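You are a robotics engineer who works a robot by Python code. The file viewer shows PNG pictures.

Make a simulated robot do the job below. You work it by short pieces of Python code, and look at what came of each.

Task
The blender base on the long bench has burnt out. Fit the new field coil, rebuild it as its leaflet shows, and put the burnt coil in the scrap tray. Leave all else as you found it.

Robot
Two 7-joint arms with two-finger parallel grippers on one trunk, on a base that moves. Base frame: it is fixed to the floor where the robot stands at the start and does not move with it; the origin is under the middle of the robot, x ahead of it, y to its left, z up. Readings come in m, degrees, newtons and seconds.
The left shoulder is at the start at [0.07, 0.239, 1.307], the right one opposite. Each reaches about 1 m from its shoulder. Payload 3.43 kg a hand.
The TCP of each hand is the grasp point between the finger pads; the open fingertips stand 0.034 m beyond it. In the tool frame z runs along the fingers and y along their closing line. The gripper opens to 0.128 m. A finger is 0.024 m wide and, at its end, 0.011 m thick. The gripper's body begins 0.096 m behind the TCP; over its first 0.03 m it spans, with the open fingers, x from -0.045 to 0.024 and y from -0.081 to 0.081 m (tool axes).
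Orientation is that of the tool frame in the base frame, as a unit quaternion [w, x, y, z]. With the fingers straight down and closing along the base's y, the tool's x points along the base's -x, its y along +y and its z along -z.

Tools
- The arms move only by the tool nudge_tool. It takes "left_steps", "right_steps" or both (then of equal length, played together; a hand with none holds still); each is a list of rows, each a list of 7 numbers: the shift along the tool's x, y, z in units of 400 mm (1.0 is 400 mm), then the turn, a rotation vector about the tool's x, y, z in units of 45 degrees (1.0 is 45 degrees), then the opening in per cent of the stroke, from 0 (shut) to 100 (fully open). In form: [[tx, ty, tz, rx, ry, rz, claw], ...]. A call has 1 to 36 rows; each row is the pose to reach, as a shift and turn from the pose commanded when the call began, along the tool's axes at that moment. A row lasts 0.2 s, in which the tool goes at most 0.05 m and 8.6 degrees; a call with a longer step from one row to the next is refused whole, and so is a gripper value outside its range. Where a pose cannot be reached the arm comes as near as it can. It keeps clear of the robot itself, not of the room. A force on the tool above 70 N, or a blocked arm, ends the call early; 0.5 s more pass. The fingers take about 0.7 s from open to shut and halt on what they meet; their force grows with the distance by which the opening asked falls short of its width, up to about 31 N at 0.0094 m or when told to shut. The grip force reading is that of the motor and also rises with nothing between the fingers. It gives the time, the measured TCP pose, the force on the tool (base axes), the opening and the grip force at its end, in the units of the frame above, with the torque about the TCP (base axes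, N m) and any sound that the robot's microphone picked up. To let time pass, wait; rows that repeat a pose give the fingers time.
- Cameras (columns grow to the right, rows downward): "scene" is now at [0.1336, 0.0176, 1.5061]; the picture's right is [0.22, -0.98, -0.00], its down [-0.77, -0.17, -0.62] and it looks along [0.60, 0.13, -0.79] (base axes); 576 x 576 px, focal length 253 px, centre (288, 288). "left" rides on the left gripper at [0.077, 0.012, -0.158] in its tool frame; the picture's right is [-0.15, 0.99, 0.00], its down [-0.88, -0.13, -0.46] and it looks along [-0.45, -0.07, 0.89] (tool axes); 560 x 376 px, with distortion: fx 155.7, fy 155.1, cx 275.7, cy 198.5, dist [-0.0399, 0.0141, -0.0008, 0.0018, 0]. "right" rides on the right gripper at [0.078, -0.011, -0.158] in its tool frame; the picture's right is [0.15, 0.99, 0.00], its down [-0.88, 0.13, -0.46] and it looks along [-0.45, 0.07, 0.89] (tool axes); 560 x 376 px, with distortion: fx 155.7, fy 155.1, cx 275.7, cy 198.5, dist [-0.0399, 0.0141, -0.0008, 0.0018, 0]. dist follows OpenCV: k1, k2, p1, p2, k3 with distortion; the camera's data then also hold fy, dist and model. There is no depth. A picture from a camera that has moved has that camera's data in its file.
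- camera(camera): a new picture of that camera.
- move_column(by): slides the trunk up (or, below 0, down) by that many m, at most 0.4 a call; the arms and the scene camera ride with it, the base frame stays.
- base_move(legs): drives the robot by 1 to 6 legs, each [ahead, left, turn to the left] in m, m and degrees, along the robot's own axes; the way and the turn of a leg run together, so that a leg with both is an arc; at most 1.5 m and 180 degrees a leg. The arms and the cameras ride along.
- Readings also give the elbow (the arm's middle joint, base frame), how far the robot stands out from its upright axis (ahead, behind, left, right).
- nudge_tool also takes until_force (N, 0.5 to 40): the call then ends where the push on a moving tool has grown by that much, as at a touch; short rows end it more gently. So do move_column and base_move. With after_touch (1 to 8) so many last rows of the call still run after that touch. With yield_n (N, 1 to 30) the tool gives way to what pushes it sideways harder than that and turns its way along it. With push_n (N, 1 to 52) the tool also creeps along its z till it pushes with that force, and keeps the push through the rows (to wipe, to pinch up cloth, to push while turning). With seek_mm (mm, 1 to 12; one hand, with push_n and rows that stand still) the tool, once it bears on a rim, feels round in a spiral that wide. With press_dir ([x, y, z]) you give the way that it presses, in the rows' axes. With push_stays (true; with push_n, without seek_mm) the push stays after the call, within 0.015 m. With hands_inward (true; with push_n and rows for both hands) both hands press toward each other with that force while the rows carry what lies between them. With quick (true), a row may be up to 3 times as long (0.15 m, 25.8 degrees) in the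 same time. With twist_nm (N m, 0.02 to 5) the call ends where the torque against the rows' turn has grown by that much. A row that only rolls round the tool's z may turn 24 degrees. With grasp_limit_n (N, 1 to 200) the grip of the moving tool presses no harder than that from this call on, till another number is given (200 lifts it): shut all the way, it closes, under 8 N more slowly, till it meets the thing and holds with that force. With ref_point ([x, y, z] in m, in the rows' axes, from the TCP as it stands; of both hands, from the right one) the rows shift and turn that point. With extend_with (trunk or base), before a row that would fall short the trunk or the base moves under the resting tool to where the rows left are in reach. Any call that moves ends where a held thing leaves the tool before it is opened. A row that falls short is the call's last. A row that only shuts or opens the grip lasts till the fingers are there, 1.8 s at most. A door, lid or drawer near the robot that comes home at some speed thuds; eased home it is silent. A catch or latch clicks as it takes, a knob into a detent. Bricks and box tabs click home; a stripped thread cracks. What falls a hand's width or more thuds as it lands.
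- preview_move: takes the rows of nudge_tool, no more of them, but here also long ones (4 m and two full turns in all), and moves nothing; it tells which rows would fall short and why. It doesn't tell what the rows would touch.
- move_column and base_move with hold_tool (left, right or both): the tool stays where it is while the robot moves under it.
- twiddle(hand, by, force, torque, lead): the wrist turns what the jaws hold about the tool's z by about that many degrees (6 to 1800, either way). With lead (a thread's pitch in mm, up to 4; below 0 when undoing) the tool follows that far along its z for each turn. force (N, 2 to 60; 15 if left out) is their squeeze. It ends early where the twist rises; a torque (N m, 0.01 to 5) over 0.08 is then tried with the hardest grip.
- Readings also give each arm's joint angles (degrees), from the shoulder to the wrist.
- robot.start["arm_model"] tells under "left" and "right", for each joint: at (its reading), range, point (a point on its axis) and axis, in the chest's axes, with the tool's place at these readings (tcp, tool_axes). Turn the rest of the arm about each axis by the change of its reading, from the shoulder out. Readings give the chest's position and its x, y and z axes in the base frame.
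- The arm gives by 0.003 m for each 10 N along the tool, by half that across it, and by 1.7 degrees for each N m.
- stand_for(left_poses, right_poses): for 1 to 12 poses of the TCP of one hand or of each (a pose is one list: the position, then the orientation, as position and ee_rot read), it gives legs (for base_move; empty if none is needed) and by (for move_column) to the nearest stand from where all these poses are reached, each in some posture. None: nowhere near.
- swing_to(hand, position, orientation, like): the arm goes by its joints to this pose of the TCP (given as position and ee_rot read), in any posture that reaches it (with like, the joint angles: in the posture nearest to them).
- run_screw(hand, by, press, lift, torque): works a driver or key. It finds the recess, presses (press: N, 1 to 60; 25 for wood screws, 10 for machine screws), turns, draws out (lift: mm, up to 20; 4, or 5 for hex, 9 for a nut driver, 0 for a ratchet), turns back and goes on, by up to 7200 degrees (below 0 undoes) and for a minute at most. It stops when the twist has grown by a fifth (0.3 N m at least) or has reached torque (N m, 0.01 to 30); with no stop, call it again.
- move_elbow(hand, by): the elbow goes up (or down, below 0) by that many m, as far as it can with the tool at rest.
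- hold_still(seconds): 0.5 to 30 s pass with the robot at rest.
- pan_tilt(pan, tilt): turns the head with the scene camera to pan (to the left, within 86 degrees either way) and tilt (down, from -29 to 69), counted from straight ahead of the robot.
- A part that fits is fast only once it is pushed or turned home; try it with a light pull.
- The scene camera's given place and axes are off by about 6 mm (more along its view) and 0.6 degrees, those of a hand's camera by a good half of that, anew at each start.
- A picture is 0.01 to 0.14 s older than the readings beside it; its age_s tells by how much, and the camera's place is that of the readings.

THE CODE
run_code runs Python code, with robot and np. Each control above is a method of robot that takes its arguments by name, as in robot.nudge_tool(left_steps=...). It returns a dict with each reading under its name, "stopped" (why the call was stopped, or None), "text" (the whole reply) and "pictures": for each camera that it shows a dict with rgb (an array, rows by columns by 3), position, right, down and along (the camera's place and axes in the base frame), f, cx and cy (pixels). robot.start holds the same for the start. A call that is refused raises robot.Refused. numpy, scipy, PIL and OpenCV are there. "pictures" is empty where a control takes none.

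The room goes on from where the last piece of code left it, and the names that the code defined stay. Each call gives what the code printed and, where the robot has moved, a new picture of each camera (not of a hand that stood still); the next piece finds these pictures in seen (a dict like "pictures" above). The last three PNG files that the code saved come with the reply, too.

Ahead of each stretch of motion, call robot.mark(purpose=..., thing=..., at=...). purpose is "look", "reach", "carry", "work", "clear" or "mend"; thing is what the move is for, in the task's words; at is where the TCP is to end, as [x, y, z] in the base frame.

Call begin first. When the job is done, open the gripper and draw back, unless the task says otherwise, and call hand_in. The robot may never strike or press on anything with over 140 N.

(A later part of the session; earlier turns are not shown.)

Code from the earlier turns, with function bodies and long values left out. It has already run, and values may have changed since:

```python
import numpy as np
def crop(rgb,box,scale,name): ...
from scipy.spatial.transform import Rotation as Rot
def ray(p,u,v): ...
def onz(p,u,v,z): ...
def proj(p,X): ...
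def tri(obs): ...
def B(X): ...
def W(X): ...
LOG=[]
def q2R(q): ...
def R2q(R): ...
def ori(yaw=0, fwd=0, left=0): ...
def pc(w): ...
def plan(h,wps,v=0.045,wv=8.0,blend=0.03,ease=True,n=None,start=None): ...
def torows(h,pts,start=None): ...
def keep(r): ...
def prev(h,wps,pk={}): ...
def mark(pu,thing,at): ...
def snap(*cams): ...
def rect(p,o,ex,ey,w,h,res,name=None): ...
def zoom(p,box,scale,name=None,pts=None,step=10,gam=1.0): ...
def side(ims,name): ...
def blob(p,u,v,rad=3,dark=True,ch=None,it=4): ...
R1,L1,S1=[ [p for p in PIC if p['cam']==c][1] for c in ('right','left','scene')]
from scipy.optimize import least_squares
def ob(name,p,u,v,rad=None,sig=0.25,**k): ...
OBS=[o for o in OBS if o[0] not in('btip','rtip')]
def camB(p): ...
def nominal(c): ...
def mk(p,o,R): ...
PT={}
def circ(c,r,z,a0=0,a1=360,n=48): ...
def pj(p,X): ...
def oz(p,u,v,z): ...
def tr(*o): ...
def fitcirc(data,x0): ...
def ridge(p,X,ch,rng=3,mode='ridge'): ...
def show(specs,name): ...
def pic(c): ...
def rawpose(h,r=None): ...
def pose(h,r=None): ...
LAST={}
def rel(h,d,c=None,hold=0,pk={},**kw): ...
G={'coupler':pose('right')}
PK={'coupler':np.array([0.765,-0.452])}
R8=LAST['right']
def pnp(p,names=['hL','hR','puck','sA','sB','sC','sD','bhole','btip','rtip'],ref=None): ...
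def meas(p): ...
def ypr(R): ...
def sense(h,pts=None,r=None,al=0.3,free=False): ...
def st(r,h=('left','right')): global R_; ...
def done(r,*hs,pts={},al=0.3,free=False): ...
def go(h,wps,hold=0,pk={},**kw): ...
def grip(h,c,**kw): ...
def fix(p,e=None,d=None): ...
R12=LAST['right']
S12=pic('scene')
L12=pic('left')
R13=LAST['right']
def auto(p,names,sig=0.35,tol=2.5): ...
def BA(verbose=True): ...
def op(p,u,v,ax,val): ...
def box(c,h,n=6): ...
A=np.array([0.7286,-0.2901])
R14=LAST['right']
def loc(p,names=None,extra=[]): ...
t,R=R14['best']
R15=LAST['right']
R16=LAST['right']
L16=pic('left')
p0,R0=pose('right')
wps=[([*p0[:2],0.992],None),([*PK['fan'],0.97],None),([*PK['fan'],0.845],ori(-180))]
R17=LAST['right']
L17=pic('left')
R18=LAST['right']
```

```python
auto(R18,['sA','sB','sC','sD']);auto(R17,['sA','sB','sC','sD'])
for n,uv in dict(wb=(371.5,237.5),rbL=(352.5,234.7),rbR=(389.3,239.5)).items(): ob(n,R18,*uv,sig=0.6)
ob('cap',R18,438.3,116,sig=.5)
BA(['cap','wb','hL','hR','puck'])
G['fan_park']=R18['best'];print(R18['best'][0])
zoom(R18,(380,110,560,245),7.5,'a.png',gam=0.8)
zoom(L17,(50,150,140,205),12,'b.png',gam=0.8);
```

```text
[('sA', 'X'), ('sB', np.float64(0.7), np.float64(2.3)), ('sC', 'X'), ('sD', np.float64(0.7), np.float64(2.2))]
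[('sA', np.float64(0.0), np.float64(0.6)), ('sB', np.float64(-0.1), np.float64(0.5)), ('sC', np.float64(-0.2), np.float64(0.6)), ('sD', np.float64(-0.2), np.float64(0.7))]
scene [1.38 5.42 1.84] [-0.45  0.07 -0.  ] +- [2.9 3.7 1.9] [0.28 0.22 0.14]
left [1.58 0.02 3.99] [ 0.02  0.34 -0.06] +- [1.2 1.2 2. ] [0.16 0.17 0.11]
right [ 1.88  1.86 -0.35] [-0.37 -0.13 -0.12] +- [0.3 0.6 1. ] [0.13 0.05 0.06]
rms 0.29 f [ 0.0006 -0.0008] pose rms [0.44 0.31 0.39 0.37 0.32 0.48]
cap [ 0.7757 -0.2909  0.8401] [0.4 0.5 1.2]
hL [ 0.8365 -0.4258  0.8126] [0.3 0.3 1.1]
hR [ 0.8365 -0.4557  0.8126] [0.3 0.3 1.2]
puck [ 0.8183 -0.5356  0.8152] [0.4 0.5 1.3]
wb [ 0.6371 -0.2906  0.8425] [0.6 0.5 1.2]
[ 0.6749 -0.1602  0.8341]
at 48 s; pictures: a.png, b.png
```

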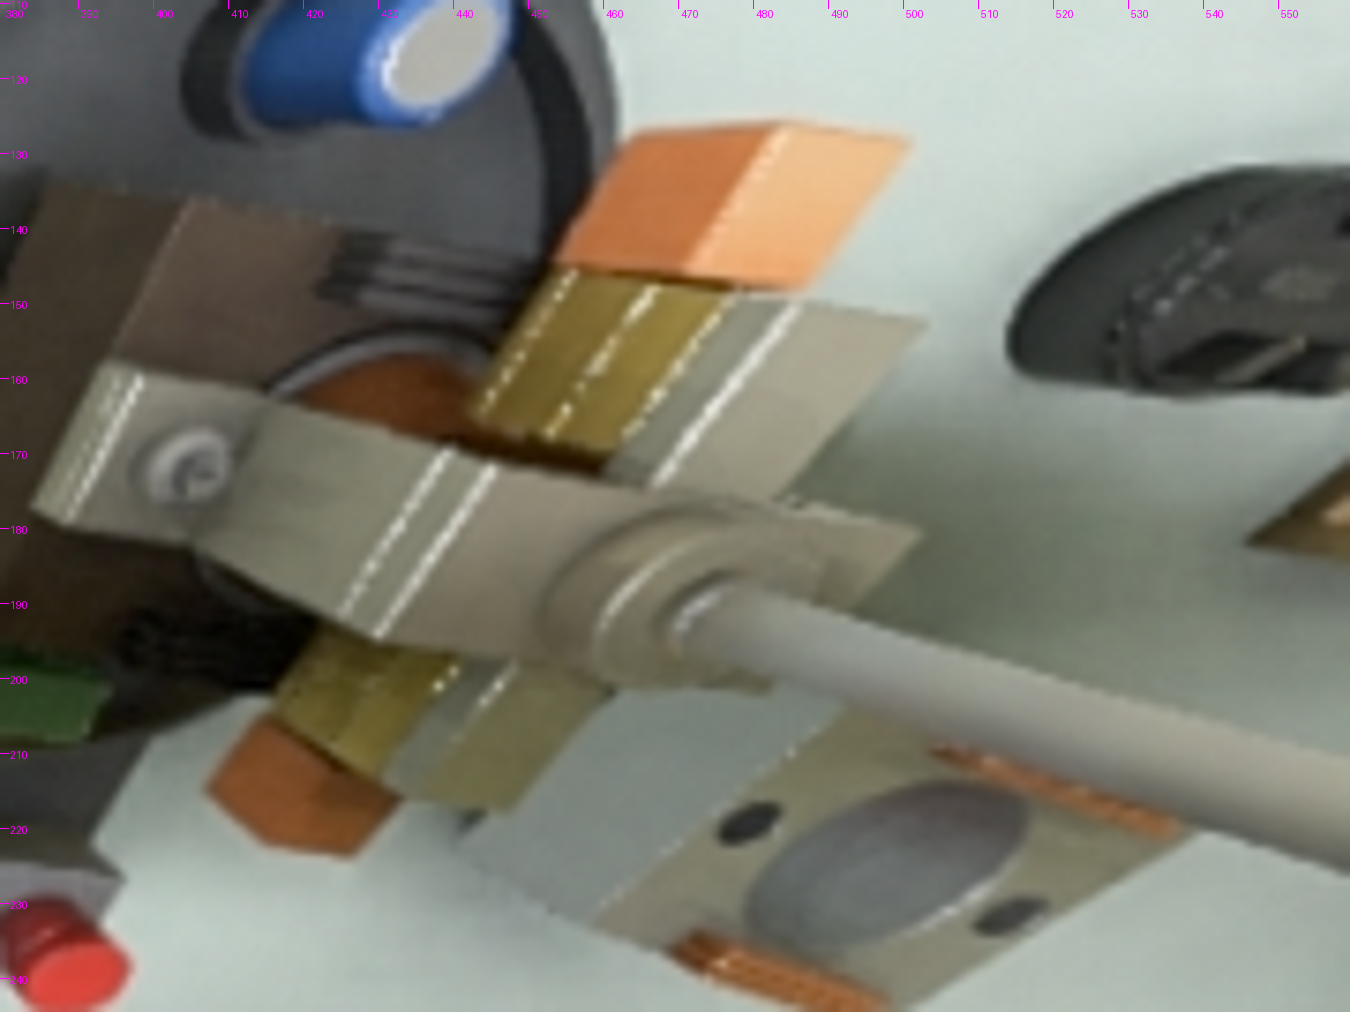

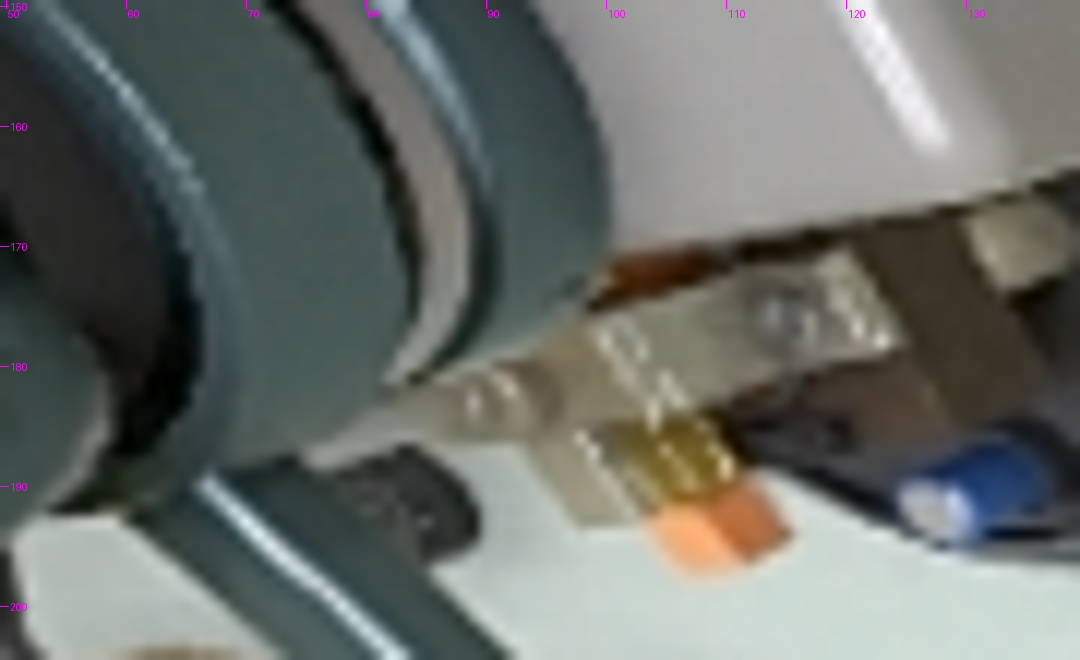

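```python
def fitm(items,x0,show_=True):
    keys=list(x0)
    def f(x):
        d=dict(zip(keys,x));return np.concatenate([pj(p,fn(d))[0]-uv for p,uv,fn in items])
    s=least_squares(f,[x0[k] for k in keys],x_scale=.001,diff_step=None,loss='soft_l1',f_scale=.7)
    sd=np.sqrt(np.diag(np.linalg.pinv(s.jac.T@s.jac)))*0.5
    if show_: print({k:(round(float(v),4),round(float(e*1e3),1)) for k,v,e in zip(keys,s.x,sd)},'rms',np.sqrt((s.fun**2).mean()).round(2),'max',np.abs(s.fun).max().round(1))
    return dict(zip(keys,s.x))
c=lambda d,a,b,z:[d['n']+a,d['t']+b,z]
it=[(R18,(471.5,146),lambda d:c(d,d['c0'],d['cw'],d['cz1'])),(R18,(484.5,126),lambda d:c(d,d['c1'],d['cw'],d['cz1'])),(R18,(501.5,128.5),lambda d:c(d,d['c1'],-d['cw'],d['cz1'])),(R18,(487,148.3),lambda d:c(d,d['c0'],-d['cw'],d['cz1'])),
(R18,(453.5,144.7),lambda d:c(d,d['c0'],d['cw'],d['cz0'])),(R18,(463.5,127.3),lambda d:c(d,d['c1'],d['cw'],d['cz0'])),
(R18,(407,215),lambda d:c(d,-d['c1'],d['cw'],d['cz0'])),(R18,(415.7,222.3),lambda d:c(d,-d['c1'],d['cw'],d['cz1'])),(R18,(426.5,223.7),lambda d:c(d,-d['c1'],-d['cw'],d['cz1'])),
(R12,(22.3,141),lambda d:c(d,-d['c1'],-d['cw'],d['cz1'])),(R12,(34,139.8),lambda d:c(d,-d['c1'],-d['cw'],d['cz0'])),(R12,(26,130.8),lambda d:c(d,-d['c0'],-d['cw'],d['cz0'])),
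(R14,(275.3,149.4),lambda d:c(d,d['c1'],d['cw'],d['cz1'])),(R14,(284.5,150.5),lambda d:c(d,d['c1'],-d['cw'],d['cz1'])),
(R18,(446,171.5),lambda d:c(d,d['bw'],d['bl'],d['bz'])),(R18,(430,194.5),lambda d:c(d,-d['bw'],d['bl'],d['bz'])),(R18,(503,180.5),lambda d:c(d,d['bw'],-d['bl'],d['bz'])),
(R18,(485.5,150),lambda d:c(d,d['al'],d['aw'],d['bz'])),(R18,(503.5,152.5),lambda d:c(d,d['al'],-d['aw'],d['bz'])),(R18,(447.5,218),lambda d:c(d,-d['al'],-d['aw'],d['bz'])),
(R18,(398.5,160.3),lambda d:c(d,d['bw'],d['fl'],d['fz'])),(R18,(388.5,179),lambda d:c(d,-d['bw'],d['fl'],d['fz'])),(R18,(414.5,163),lambda d:c(d,d['bw'],d['bl'],d['fz'])),(R18,(405,182.5),lambda d:c(d,-d['bw'],d['bl'],d['fz'])),
(R18,(384,177),lambda d:c(d,-d['bw'],d['fl'],d['kz'])),(R18,(393.3,158),lambda d:c(d,d['bw'],d['fl'],d['kz'])),(R18,(404.7,136.2),lambda d:c(d,d['kw'],d['fl'],d['kz'])),(R18,(386,133.5),lambda d:c(d,d['kw'],d['fl'],d['k0'])),
(R13,(24.2,91.5),lambda d:c(d,d['kw'],-d['fl'],d['kz'])),(R13,(51,96),lambda d:c(d,d['kw'],-d['fl'],d['k0'])),(R13,(49.8,134.8),lambda d:c(d,-d['kw'],-d['fl'],d['kz'])),(R13,(69,134.3),lambda d:c(d,-d['kw'],-d['fl'],d['k0'])),
(R18,(406.3,172.3),lambda d:c(d,0,d['st'],d['sz'])),(R12,(36.3,114.8),lambda d:c(d,0,-d['st'],d['sz'])),(R13,(18.5,112.7),lambda d:c(d,0,-d['st'],d['sz'])),(L12,(116,175.8),lambda d:c(d,0,d['st'],d['sz'])),
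(R14,(275.7,196.6),lambda d:c(d,0,0,0.935))]
M=fitm(it,dict(n=.7286,t=-.29,c0=.026,c1=.039,cw=.006,cz0=.871,cz1=.882,bw=.009,bl=.021,bz=.89,al=.025,aw=.007,fl=.038,fz=.864,kz=.86,kw=.026,k0=.838,st=.029,sz=.869))
# the rest with the rail
it=[(R8,(312,194),lambda d:[d['n1'],d['t0'],d['z1']]),(R8,(354,200),lambda d:[d['n1'],d['t1'],d['z1']]),(R8,(349,218),lambda d:[d['n0'],d['t1'],d['z2']]),(R8,(349.5,214.5),lambda d:[d['nr'],d['t1'],d['z2']]),
(R1,(218.4,41),lambda d:[d['n1'],d['t1'],d['z1']]),(R1,(256.3,48),lambda d:[d['n1'],d['t0'],d['z1']]),(R1,(217,13.6),lambda d:[d['n0'],d['t1'],d['z2']]),(R1,(257.3,21.3),lambda d:[d['n0'],d['t0'],d['z2']]),(R1,(217,19.5),lambda d:[d['nr'],d['t1'],d['z2']]),(R1,(257.3,27),lambda d:[d['nr'],d['t0'],d['z2']])]
RS=fitm(it,dict(n1=.757,n0=.732,nr=.738,t0=-.5,t1=-.555,z1=.805,z2=.81))
side([zoom(R13,(175,105,230,145),10),zoom(R14,(378,158,428,192),10),zoom(R1,(208,5,265,55),8)],'a.png')
```

```text
{'n': (0.7287, 0.1), 't': (-0.2909, 0.2), 'c0': (0.0267, 0.2), 'c1': (0.0388, 0.2), 'cw': (0.0056, 0.2), 'cz0': (0.8716, 0.3), 'cz1': (0.8825, 0.2), 'bw': (0.0087, 0.1), 'bl': (0.021, 0.3), 'bz': (0.892, 0.2), 'al': (0.0255, 0.2), 'aw': (0.0058, 0.2), 'fl': (0.0361, 0.5), 'fz': (0.8663, 0.6), 'kz': (0.8597, 0.6), 'kw': (0.0262, 0.2), 'k0': (0.8364, 0.8), 'st': (0.0259, 1.4), 'sz': (0.8681, 1.2)} rms 0.65 max 2.4
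{'n1': (0.7582, 0.7), 'n0': (0.7297, 0.9), 'nr': (0.7357, 0.9), 't0': (-0.5048, 0.6), 't1': (-0.5654, 0.9), 'z1': (0.8057, 1.9), 'z2': (0.8102, 2.1)} rms 0.39 max 1.0
at 48 s; pictures: a.png
```

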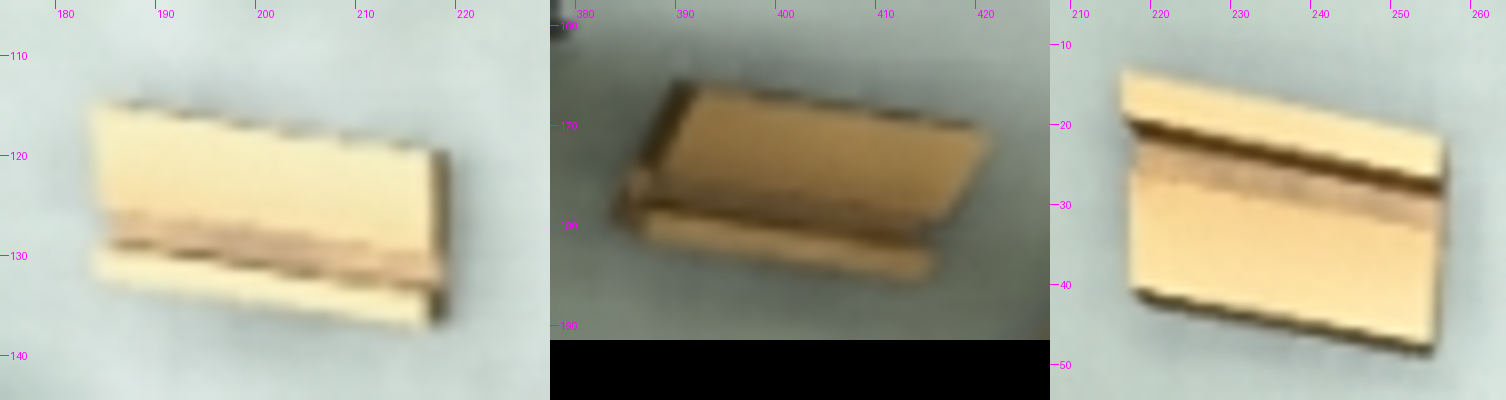

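```python
A=np.array([0.7287,-0.2907])
LM=['hL','hR','puck','sA','sB','sC','sD']
mark('clear','blender base fan',[*PK['fan'],0.88])
grip('right',pc(0.066));R19=LAST['right']
p0,_=pose('right')
bR=np.array([A[0]+0.040,A[1],0.9068])
mark('reach','blender base rear brush',bR)
go('right',[(p0+[0,0,0.05],None,pc(.066)),([0.745,-0.21,0.97],ori(-180),pc(.035)),([*bR[:2],0.965],ori(-180),pc(.024)),(bR+[0,0,0.012],ori(-180),pc(.024))],pk=dict(v=0.035,blend=0.02))
R20=LAST['right'];loc(R20,LM);L20=pic('left')
capR=box([A[0]+.0327,A[1],.877],[.006,.0056,.0055],3);capF=box([A[0]-.0327,A[1],.877],[.006,.0056,.0055],3)
show([(R19,(240,150,310,215),7,None),(R20,(240,150,310,235),9,[capR,capF,circ(A,.003,.935,n=8)])],'a.png')
```

```text
t 48.5 stopped 
    right F [-0.3  0.3 -0.2] T [0.01 0.   0.02] w 0.0661 g 0.0 J [60.5, 9.5, -95.0, 105.3, -121.0, 88.6, 97.1]
    right meas [ 0.6757 -0.1607  0.8329] [-179.6    -0.08    0.03] cmd [ 0.6749 -0.1601  0.8337] [-179.78   -0.07    0.05]
t 51.4 stopped 
    right F [0.1 0.4 0.5] T [ 0.02 -0.02  0.  ] w 0.0242 g 0.0 J [68.1, 26.4, -85.7, 109.0, -110.4, 90.9, 81.8]
    right meas [ 0.7689 -0.2911  0.9194] [179.98   0.19   0.  ] cmd [ 0.7688 -0.2908  0.919 ] [179.99   0.06   0.  ]
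[('hL', np.float64(-0.2), np.float64(-0.0)), ('hR', np.float64(-0.4), np.float64(-0.0)), ('puck', np.float64(-0.2), np.float64(-0.2)), ('sA', np.float64(-0.6), np.float64(-0.1)), ('sB', np.float64(-0.6), np.float64(-0.1)), ('sC', np.float64(-0.6), np.float64(-0.1)), ('sD', np.float64(-0.6), np.float64(-0.2))]
   loc [ 0.7688 -0.2918  0.9191] [180.     0.19  -0.02] n 7 rms px 0.06
at 51 s; pictures: scene, right, a.png
```

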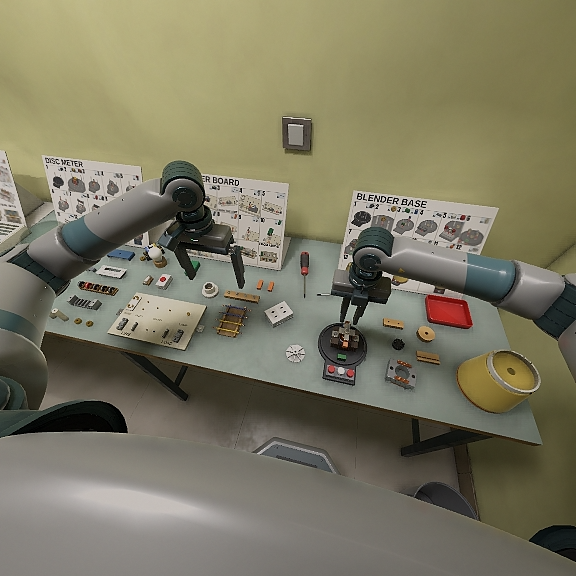

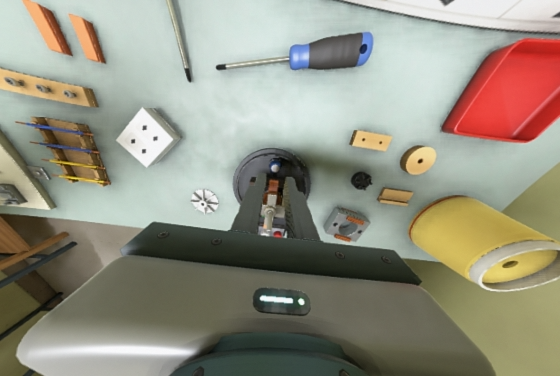

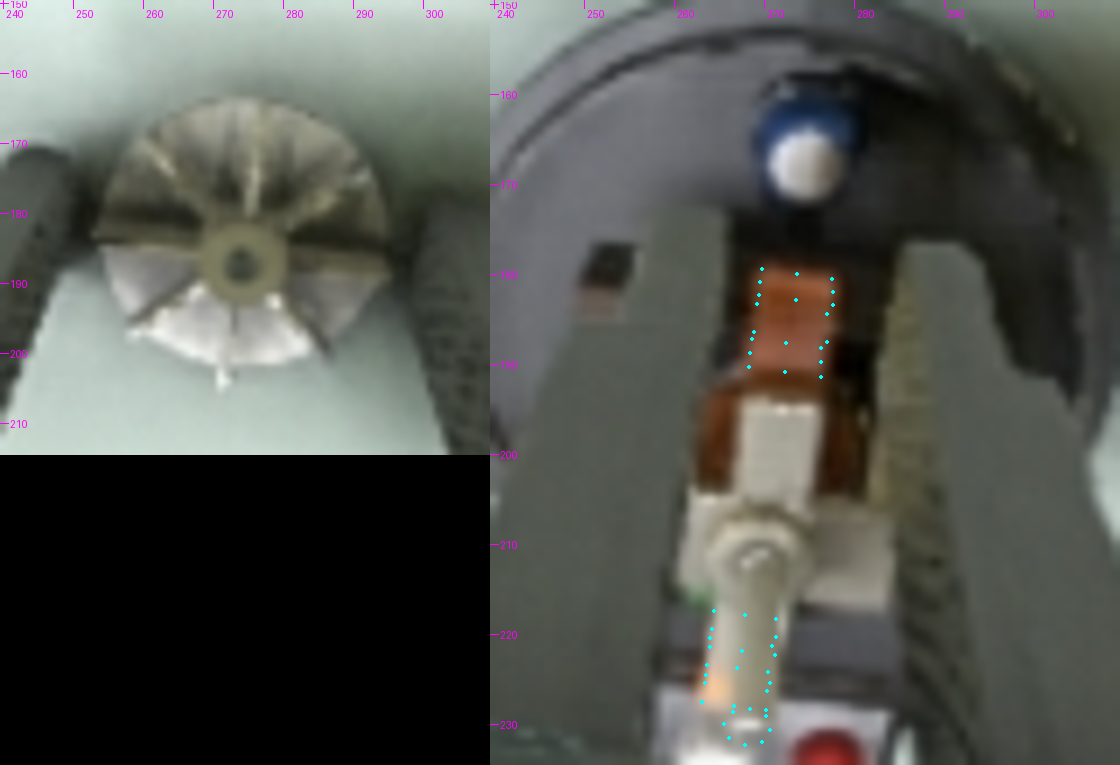

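```python
def actual(h):
    p=LAST[h];return p.get('best') or meas(p)
def corr(h,tgt,R=None):
    a,Ra=actual(h);c,Rc=pose(h)
    return c+(np.array(tgt)-a),(Rc if R is None else R*Ra.inv()*Rc)
def fine(h,tgt,R=None,c=None,pk=dict(v=0.006),**kw):
    t,Rr=corr(h,tgt,R);return go(h,[(t,Rr,c)],pk=pk,**kw)
fine('right',bR,ori(-180),pc(.02))
grip('right',0)
R21=LAST['right'];G['brushR']=loc(R21,LM)
mark('work','blender base rear brush',bR+[0.028,0,0])
rel('right',[0.006,0,0],hold=1,pk=dict(v=0.002,ease=False),until_force=15)
R22=LAST['right'];L22=pic('left');loc(R22,LM)
show([(R21,(250,160,300,210),9,[capR]),(R22,(250,160,300,210),9,[capR]),(L22,(75,155,140,205),9,None)],'a.png')
```

```text
t 52.7 stopped 
    right F [ 0.2 -0.3 -0.1] T [-0.04  0.    0.  ] w 0.0198 g 0.0 J [67.9, 26.1, -87.3, 108.4, -111.5, 89.3, 82.1]
    right meas [ 0.7695 -0.2892  0.9069] [-179.99   -0.24    0.  ] cmd [ 0.7689 -0.2896  0.9067] [-180.     -0.16    0.01]
t 53.2 stopped 
    right F [-0.8  0.7 -0.1] T [ 0.    0.   -0.05] w 0.0111 g 31.6 J [68.0, 26.2, -87.3, 108.4, -111.4, 89.3, 82.0]
    right meas [ 0.7697 -0.2897  0.9069] [-179.99   -0.15    0.01] cmd [ 0.769  -0.2896  0.9067] [-180.     -0.16    0.01]
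[('hL', np.float64(0.1), np.float64(-0.1)), ('hR', np.float64(0.1), np.float64(-0.2)), ('puck', np.float64(0.2), np.float64(-0.2)), ('sA', np.float64(-1.0), np.float64(-0.0)), ('sB', np.float64(-0.8), np.float64(0.0)), ('sC', np.float64(-1.0), np.float64(0.1)), ('sD', np.float64(-0.8), np.float64(0.0))]
   loc [ 0.7696 -0.2901  0.906 ] [179.98  -0.14  -0.02] n 7 rms px 0.05
t 54.5 stopped 
    right F [-1.5 -1.8  1.8] T [-0.05  0.04  0.03] w 0.0111 g 31.0 J [68.1, 25.9, -87.2, 107.4, -111.2, 89.2, 81.2]
    right meas [ 0.7749 -0.2902  0.9052] [179.95  -0.08  -0.02] cmd [ 0.775  -0.2898  0.9063] [179.99  -0.14   0.  ]
[('hL', np.float64(0.2), np.float64(-0.7)), ('hR', np.float64(0.3), np.float64(-0.7)), ('puck', np.float64(0.2), np.float64(-0.6)), ('sA', np.float64(0.1), np.float64(-0.9)), ('sB', np.float64(0.1), np.float64(-0.9)), ('sC', np.float64(0.1), np.float64(-0.9)), ('sD', np.float64(0.0), np.float64(-0.7))]
   loc [ 0.7738 -0.2901  0.9056] [179.97  -0.07  -0.02] n 7 rms px 0.06
at 54 s; pictures: scene, right, a.png
```

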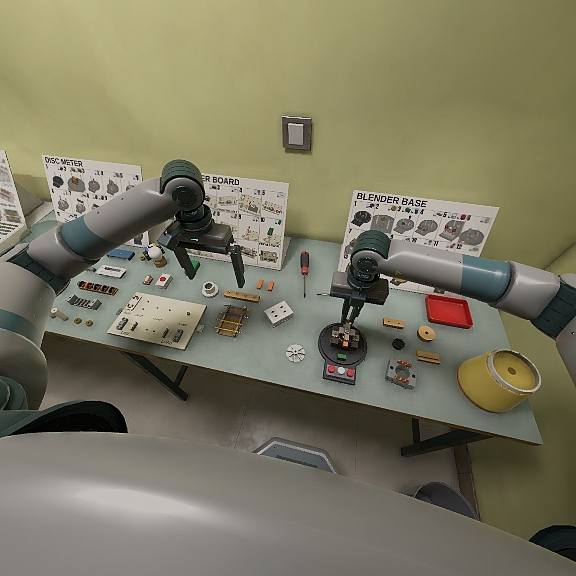

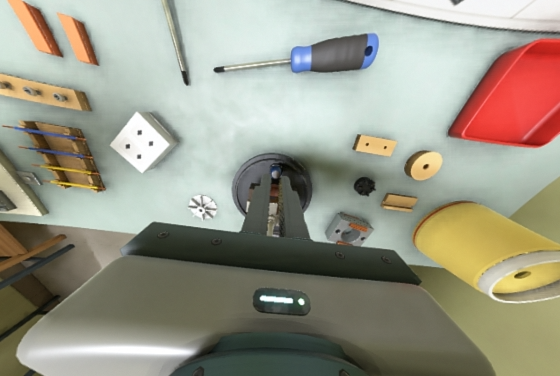

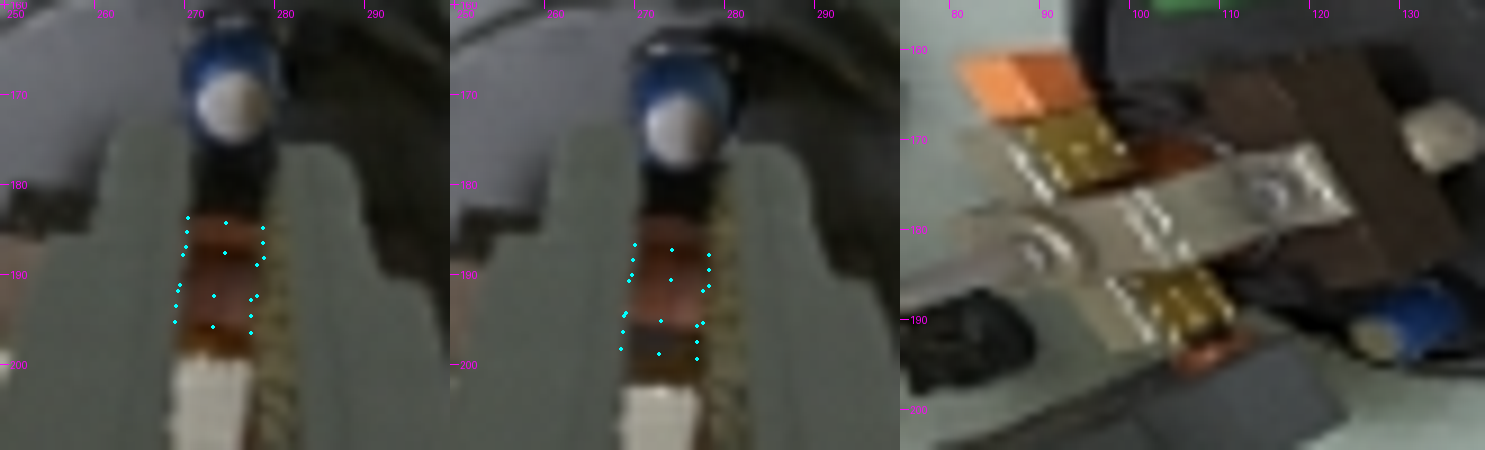

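```python
rel('right',[0.023,-0.0004,0.0006],pk=dict(v=0.004),until_force=12)
R23=LAST['right'];L23=pic('left');loc(R23,LM)
show([(R23,(250,170,300,230),10,None,0.7),(L23,(85,175,140,220),12,None,0.7)],'a.png')
```

```text
t 56.4 stopped 
    right F [ 0.3  0.2 -0.2] T [0.02 0.02 0.02] w 0.0111 g 30.7 J [68.7, 25.2, -86.7, 103.4, -110.5, 88.6, 78.0]
    right meas [ 0.7971 -0.2898  0.9073] [179.92  -0.12  -0.04] cmd [ 0.7977 -0.2901  0.907 ] [179.97  -0.13  -0.01]
[('hL', np.float64(0.5), np.float64(-0.1)), ('hR', np.float64(0.5), np.float64(-0.1)), ('puck', np.float64(0.7), np.float64(-0.2)), ('sA', np.float64(-0.3), np.float64(-0.3)), ('sB', np.float64(-0.3), np.float64(-0.4)), ('sC', np.float64(-0.2), np.float64(-0.3)), ('sD', np.float64(-0.3), np.float64(-0.2))]
   loc [ 0.7966 -0.2897  0.9066] [179.94  -0.12  -0.03] n 7 rms px 0.06
at 56 s; pictures: scene, right, a.png
```

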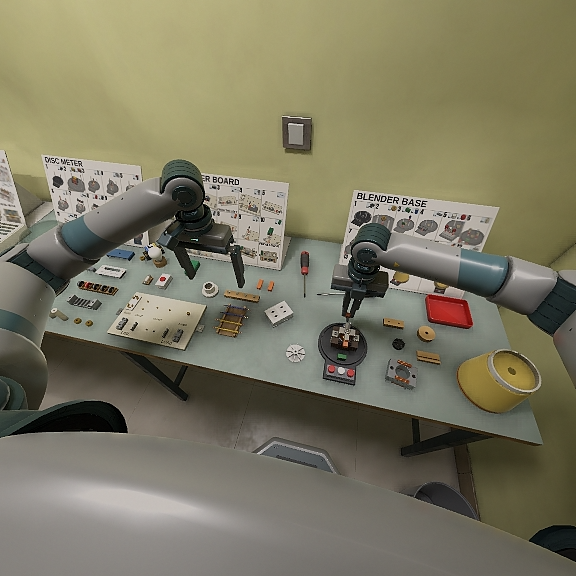

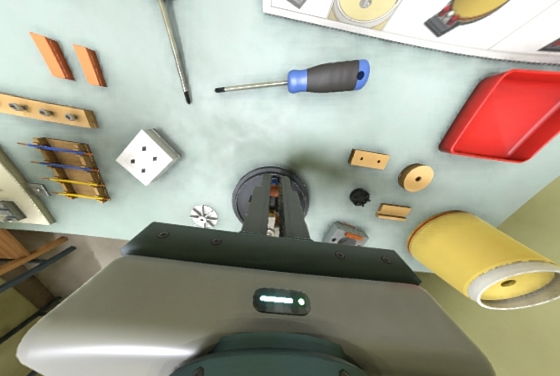

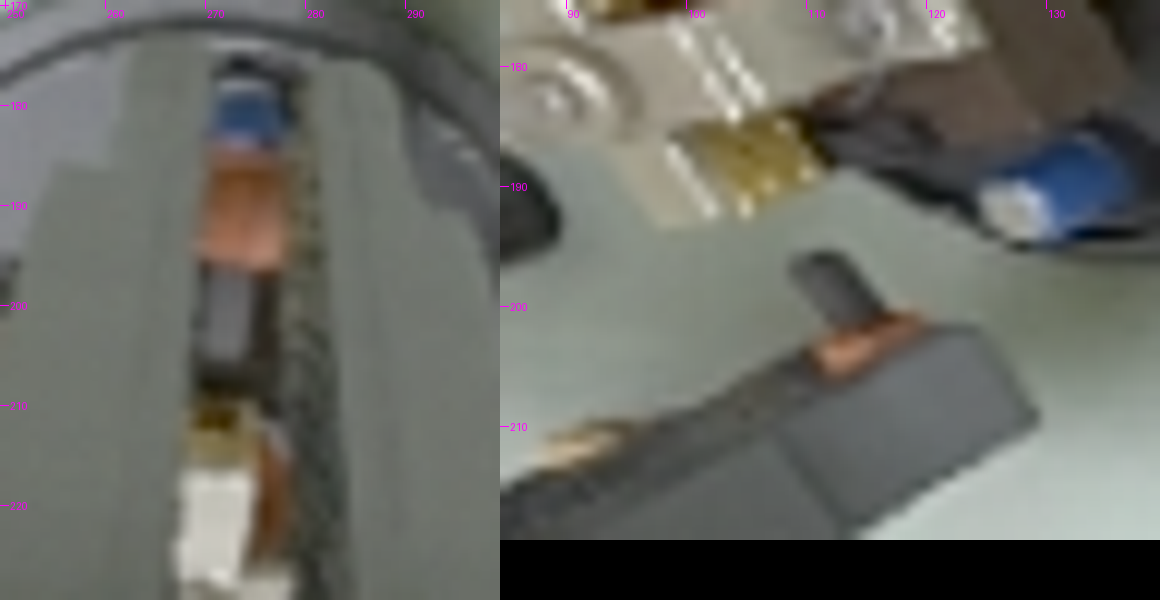

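```python
print('tip',oz(R23,272,205.5,.8795),'cap inner',oz(R23,273.3,196.3,.8825))
PK['brushR']=np.array([0.7590,-0.552])
p0,R0=pose('right')
mark('carry','blender base rear brush',[*PK['brushR'],0.8405])
go('right',[(p0+[0.004,-0.03,0.012],None),([0.775,-0.53,0.905],None),([*PK['brushR'],0.885],None),([*PK['brushR'],0.853],ori(-180))],pk=dict(v=0.03,blend=0.02))
R24=LAST['right'];loc(R24,['hL','hR','puck'])
rest=np.vstack([box([(RS['n1']+RS['nr'])/2,(RS['t0']+RS['t1'])/2,RS['z1']],[(RS['n1']-RS['nr'])/2,.0303,0],6),box([(RS['n0']+RS['nr'])/2,(RS['t0']+RS['t1'])/2,RS['z2']],[(RS['nr']-RS['n0'])/2,.0303,0],6)])
show([(R24,(215,160,305,225),12,[rest],0.8)],'a.png')
```

```text
tip [ 0.7656 -0.2909  0.8795] cap inner [ 0.7815 -0.2906  0.8825]
t 59.9 stopped 
    right F [-0.9  0.2  0. ] T [0.   0.04 0.  ] w 0.011 g 30.9 J [61.8, 57.0, -87.8, 110.0, -112.5, 75.1, 55.8]
    right meas [ 0.7593 -0.5519  0.8531] [179.91  -0.11  -0.01] cmd [ 0.7591 -0.552   0.853 ] [179.97  -0.03  -0.  ]
[('hL', np.float64(-0.8), np.float64(-1.0)), ('hR', np.float64(-0.7), np.float64(-1.0)), ('puck', np.float64(-0.7), np.float64(-0.6))]
   loc [ 0.7585 -0.5525  0.853 ] [179.93  -0.11  -0.01] n 3 rms px 0.12
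at 60 s; pictures: scene, right, a.png
```

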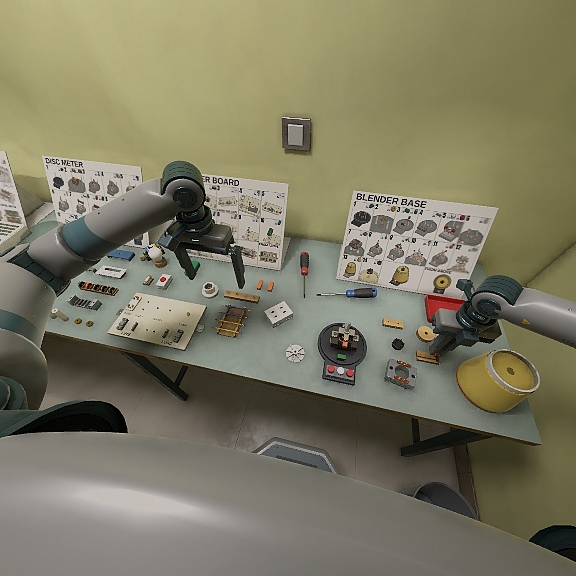

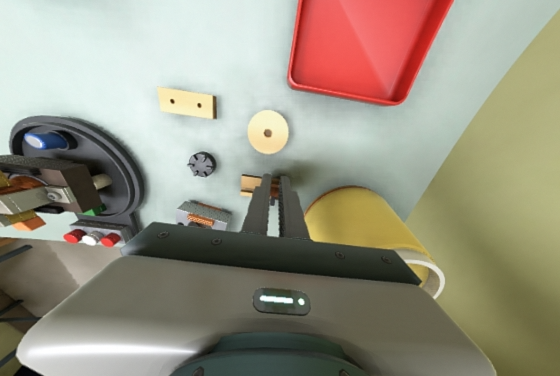

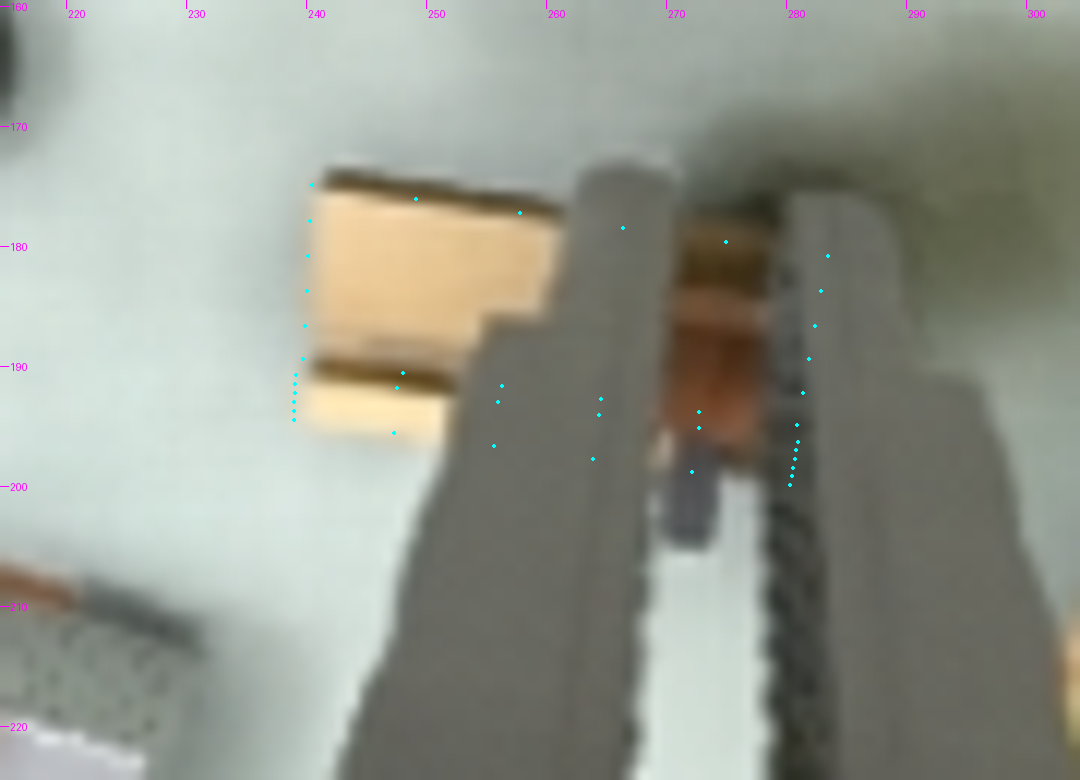

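```python
rel('right',[0.0015,0,-0.018],pk=dict(v=0.0015,ease=False),until_force=2.5)
R25=LAST['right'];G['brushR_park']=loc(R25,['hL','hR','puck'])
```

```text
t 62.2 stopped stopped in row 9 (right hand): the force on the tool changed by as much as was asked; the 
    right F [-0.1  0.2  0.9] T [-0.02  0.01  0.  ] w 0.011 g 31.0 J [61.0, 56.5, -87.9, 109.0, -113.2, 74.4, 55.5]
    right meas [ 0.7597 -0.5518  0.8441] [-179.99   -0.11   -0.01] cmd [ 0.7598 -0.5519  0.8441] [179.98  -0.06  -0.  ]
[('hL', np.float64(-0.1), np.float64(0.4)), ('hR', np.float64(-0.2), np.float64(0.3)), ('puck', np.float64(-0.3), np.float64(0.4))]
   loc [ 0.7601 -0.552   0.8441] [-180.     -0.12   -0.01] n 3 rms px 0.07
at 62 s; pictures: scene, right
```

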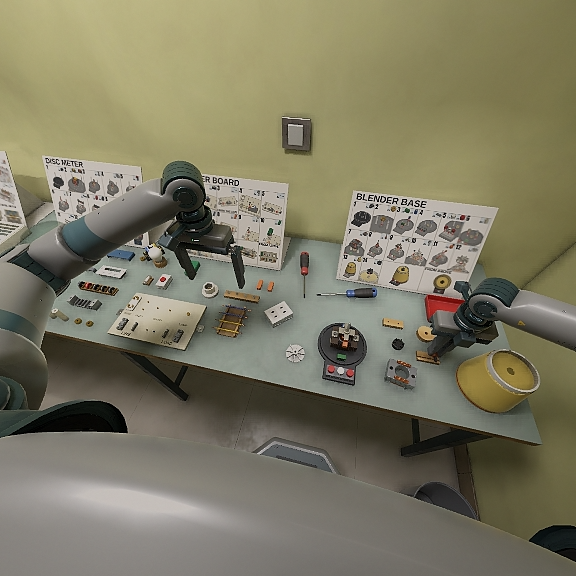

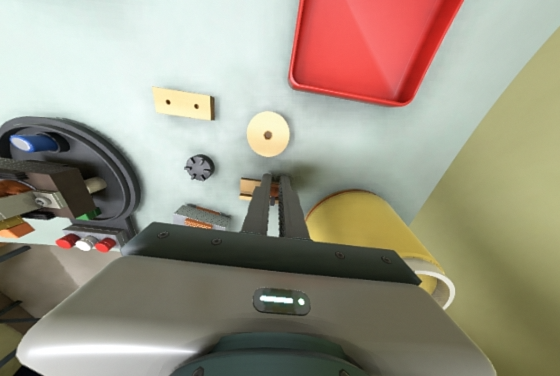

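```python
side([zoom(R25,(230,165,295,215),12,gam=.8),zoom(R8,(302,185,362,225),12,gam=.8)],'a.png')
side([zoom(R13,(178,108,226,142),14),zoom(R16,(380,160,425,190),14,gam=.7)],'b.png')
side([zoom(L12,(20,175,68,200),14),zoom(S12,(412,346,444,368),20)],'c.png')
```

```text
at 62 s; pictures: a.png, b.png, c.png
```

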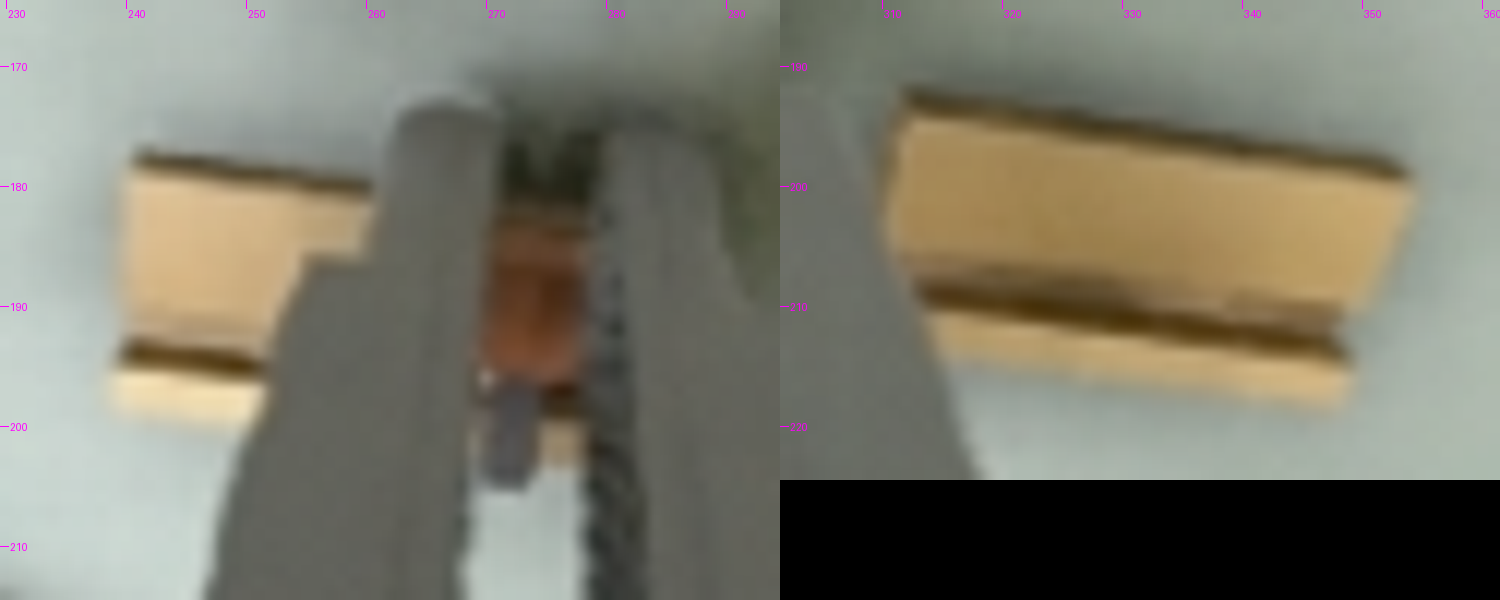

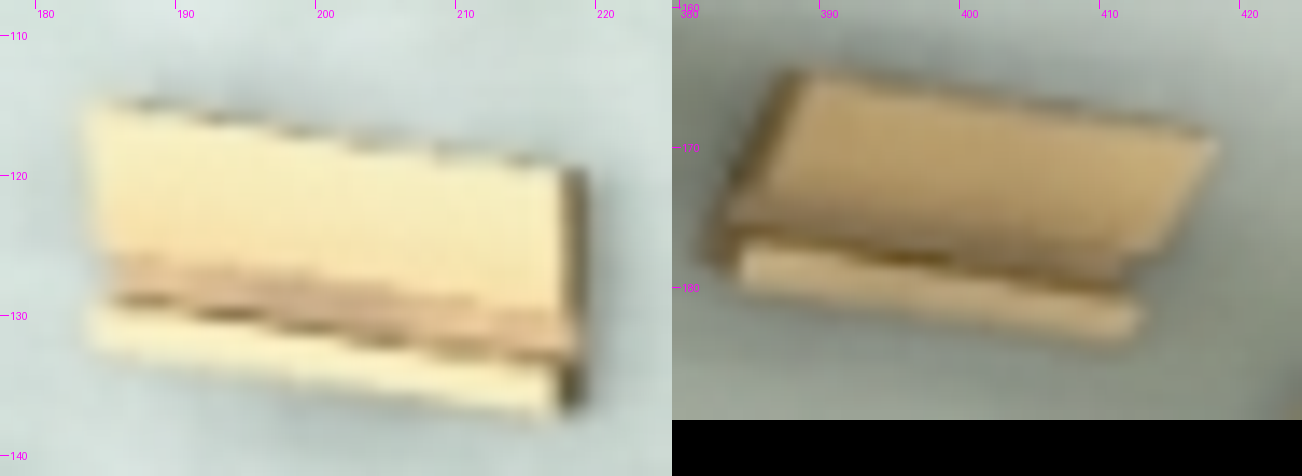

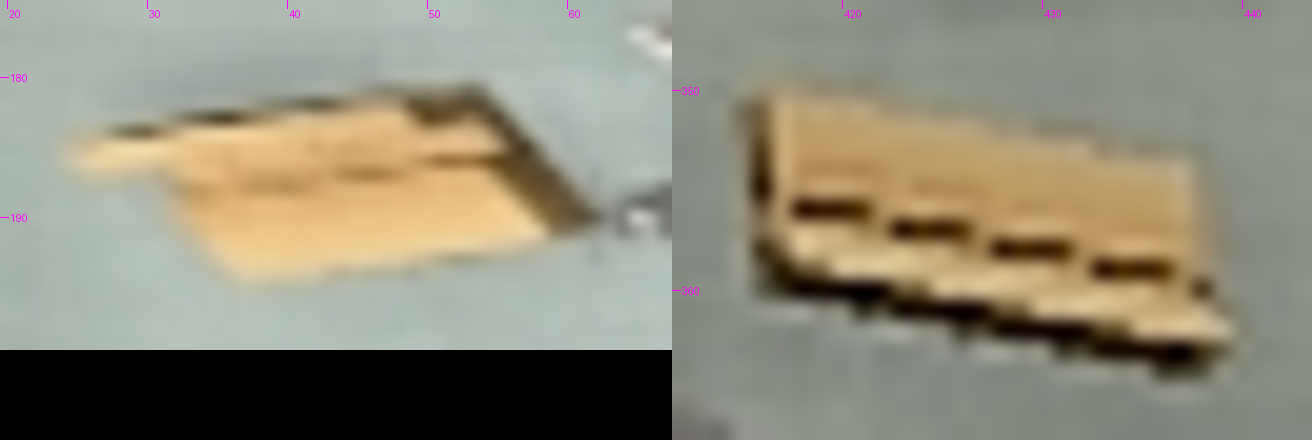

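```python
N1=lambda t,z:(lambda d:[d['n1'],d[t],d[z]]);N0=lambda t,z:(lambda d:[d['n0'],d[t],d[z]]);NR=lambda t,z:(lambda d:[d['nr'],d[t],d[z]])
it=[(R8,(311.5,194),N1('t0','z1')),(R8,(354.5,199.5),N1('t1','z1')),(R8,(348,218.7),N0('t1','z2')),(R8,(349.5,214.7),NR('t1','z2')),(R8,(311.7,191.8),N1('t0','z0')),
(R1,(218,40.5),N1('t1','z1')),(R1,(255.7,47.7),N1('t0','z1')),(R1,(216.5,13.3),N0('t1','z2')),(R1,(257,21.3),N0('t0','z2')),(R1,(216.7,19),NR('t1','z2')),(R1,(256.8,27),NR('t0','z2')),
(R25,(240,178.6),N1('t0','z1')),(R25,(240.7,176.8),N1('t0','z0')),(R25,(238.5,195.2),NR('t0','z2')),(R25,(238.4,199.3),N0('t0','z2')),
(R13,(183.3,114.7),N1('t0','z1')),(R13,(217.4,119.7),N1('t1','z1')),(R13,(219.5,119.3),N1('t1','z0')),(R13,(217.3,137.5),N0('t1','z2')),(R13,(219.6,136.7),N0('t1','z0')),(R13,(183.8,132.7),N0('t0','z2')),
(R16,(389.3,165),N1('t0','z1')),(R16,(386.8,164.2),N1('t0','z0')),(R16,(418.8,169.3),N1('t1','z1')),(R16,(383.8,180.2),N0('t0','z2')),(R16,(381,178.3),N0('t0','z0')),(R16,(412.3,184),N0('t1','z2')),
(L12,(58.5,191.6),N1('t0','z1')),(L12,(62.3,190.2),N1('t0','z0')),(L12,(36,194.8),N1('t1','z1')),(L12,(23.8,185.3),N0('t1','z2')),(L12,(53.6,180.4),N0('t0','z0')),(L12,(47.6,181.8),N0('t0','z2'))]
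RS=fitm(it,dict(n1=.757,n0=.732,nr=.738,t0=-.5,t1=-.555,z1=.805,z2=.81,z0=.8))
r=robot.hold_still(seconds=0.5) if False else None
print(LOG[-1]['text'])
```

```text
{'n1': (0.7587, 0.2), 'n0': (0.7296, 0.3), 'nr': (0.7356, 0.4), 't0': (-0.5054, 0.2), 't1': (-0.5655, 0.3), 'z1': (0.8078, 0.5), 'z2': (0.8109, 0.5), 'z0': (0.8005, 0.6)} rms 0.36 max 1.0
clock: 62.2
left_position: [0.5334, 0.534, 1.0194]
left_ee_rot: [-0.001, -0.34, 0.941, 0.0]
left_ft_force: [0.1, 0.5, 0.0]
left_wrist_torque: [0.02, 0.0, 0.01]
left_gripper_width: 0.1281
left_grasp_force: 0.0
left_joint angles: [52.8, 50.4, -49.4, 121.6, 75.0, -109.9, 60.2]
left_elbow: [0.2168, 0.6151, 1.1519]
right_position: [0.9374, 0.0594, 0.8443]
right_ee_rot: [0.0, 0.941, 0.339, 0.001]
right_ft_force: [-0.2, 0.1, 0.9]
right_wrist_torque: [-0.02, -0.01, 0.0]
right_gripper_width: 0.011
right_grasp_force: 31.0
right_joint angles: [61.0, 56.5, -87.9, 109.0, -113.2, 74.4, 55.5]
right_elbow: [0.9316, -0.2663, 1.1843]
right joints allow a turn about the tool's z of: [120.0, -230.0]
trunk travel left (down, up): [-0.79, 0.15]
robot x, y, heading: [0.3303, -0.0144, 39.8]
stands out: [0.613, 0.299, 0.638, 0.653]
chest position: [0.3331, -0.0113, 1.3099]
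chest axes: [[0.7696, 0.6385, -0.0036], [-0.6385, 0.7697, 0.0001], [0.0028, 0.0022, 1.0]]
head pan, tilt: [12.4, 51.7]
stopped in row 9 (right hand): the force on the tool changed by as much as was asked; the commanded pose now lies on the row's line, as far along as the tool got
at 62 s; pictures: none, as the robot has not moved
```

```python
mark('clear','blender base rear brush',[*PK['brushR'],0.88])
grip('right',pc(0.02));R26=LAST['right']
p0,_=pose('right')
bF=np.array([A[0]-0.040,A[1],0.9068])
mark('reach','blender base front brush',bF)
go('right',[(p0+[0,0,0.05],None,pc(.02)),([0.70,-0.40,0.97],ori(-180),pc(.024)),([*bF[:2],0.965],ori(-180),pc(.024)),(bF+[0,0,0.012],ori(-180),pc(.024))],pk=dict(v=0.035,blend=0.02))
R27=LAST['right'];loc(R27,LM)
show([(R25,(255,165,295,215),8,None,.8),(R26,(255,165,295,215),8,None,.8),(R27,(240,135,310,205),9,[capF,circ(A,.003,.935,n=8)])],'a.png')
```

```text
t 62.8 stopped 
    right F [-0.5  0.4  0.3] T [-0.01  0.01  0.01] w 0.0199 g 0.1 J [61.1, 56.4, -87.9, 108.8, -113.0, 74.4, 55.4]
    right meas [ 0.7612 -0.5531  0.8441] [-179.99   -0.15   -0.02] cmd [ 0.7599 -0.552   0.8441] [179.99  -0.07  -0.01]
t 66.2 stopped 
    right F [ 0.2  0.7 -0.2] T [ 0.01 -0.03  0.03] w 0.024 g 0.0 J [66.1, 27.6, -88.4, 122.2, -113.0, 93.1, 93.8]
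    right meas [ 0.6904 -0.2909  0.9192] [179.95   0.21  -0.13] cmd [ 0.6892 -0.2908  0.9189] [179.99   0.06  -0.04]
[('hL', np.float64(0.1), np.float64(-0.7)), ('hR', np.float64(0.1), np.float64(-0.7)), ('puck', np.float64(0.2), np.float64(-0.6)), ('sA', np.float64(-0.4), np.float64(-0.5)), ('sB', np.float64(-0.5), np.float64(-0.6)), ('sC', np.float64(-0.4), np.float64(-0.4)), ('sD', np.float64(-0.4), np.float64(-0.4))]
   loc [ 0.6898 -0.2912  0.9191] [179.92   0.22  -0.13] n 7 rms px 0.05
at 66 s; pictures: scene, right, a.png
```

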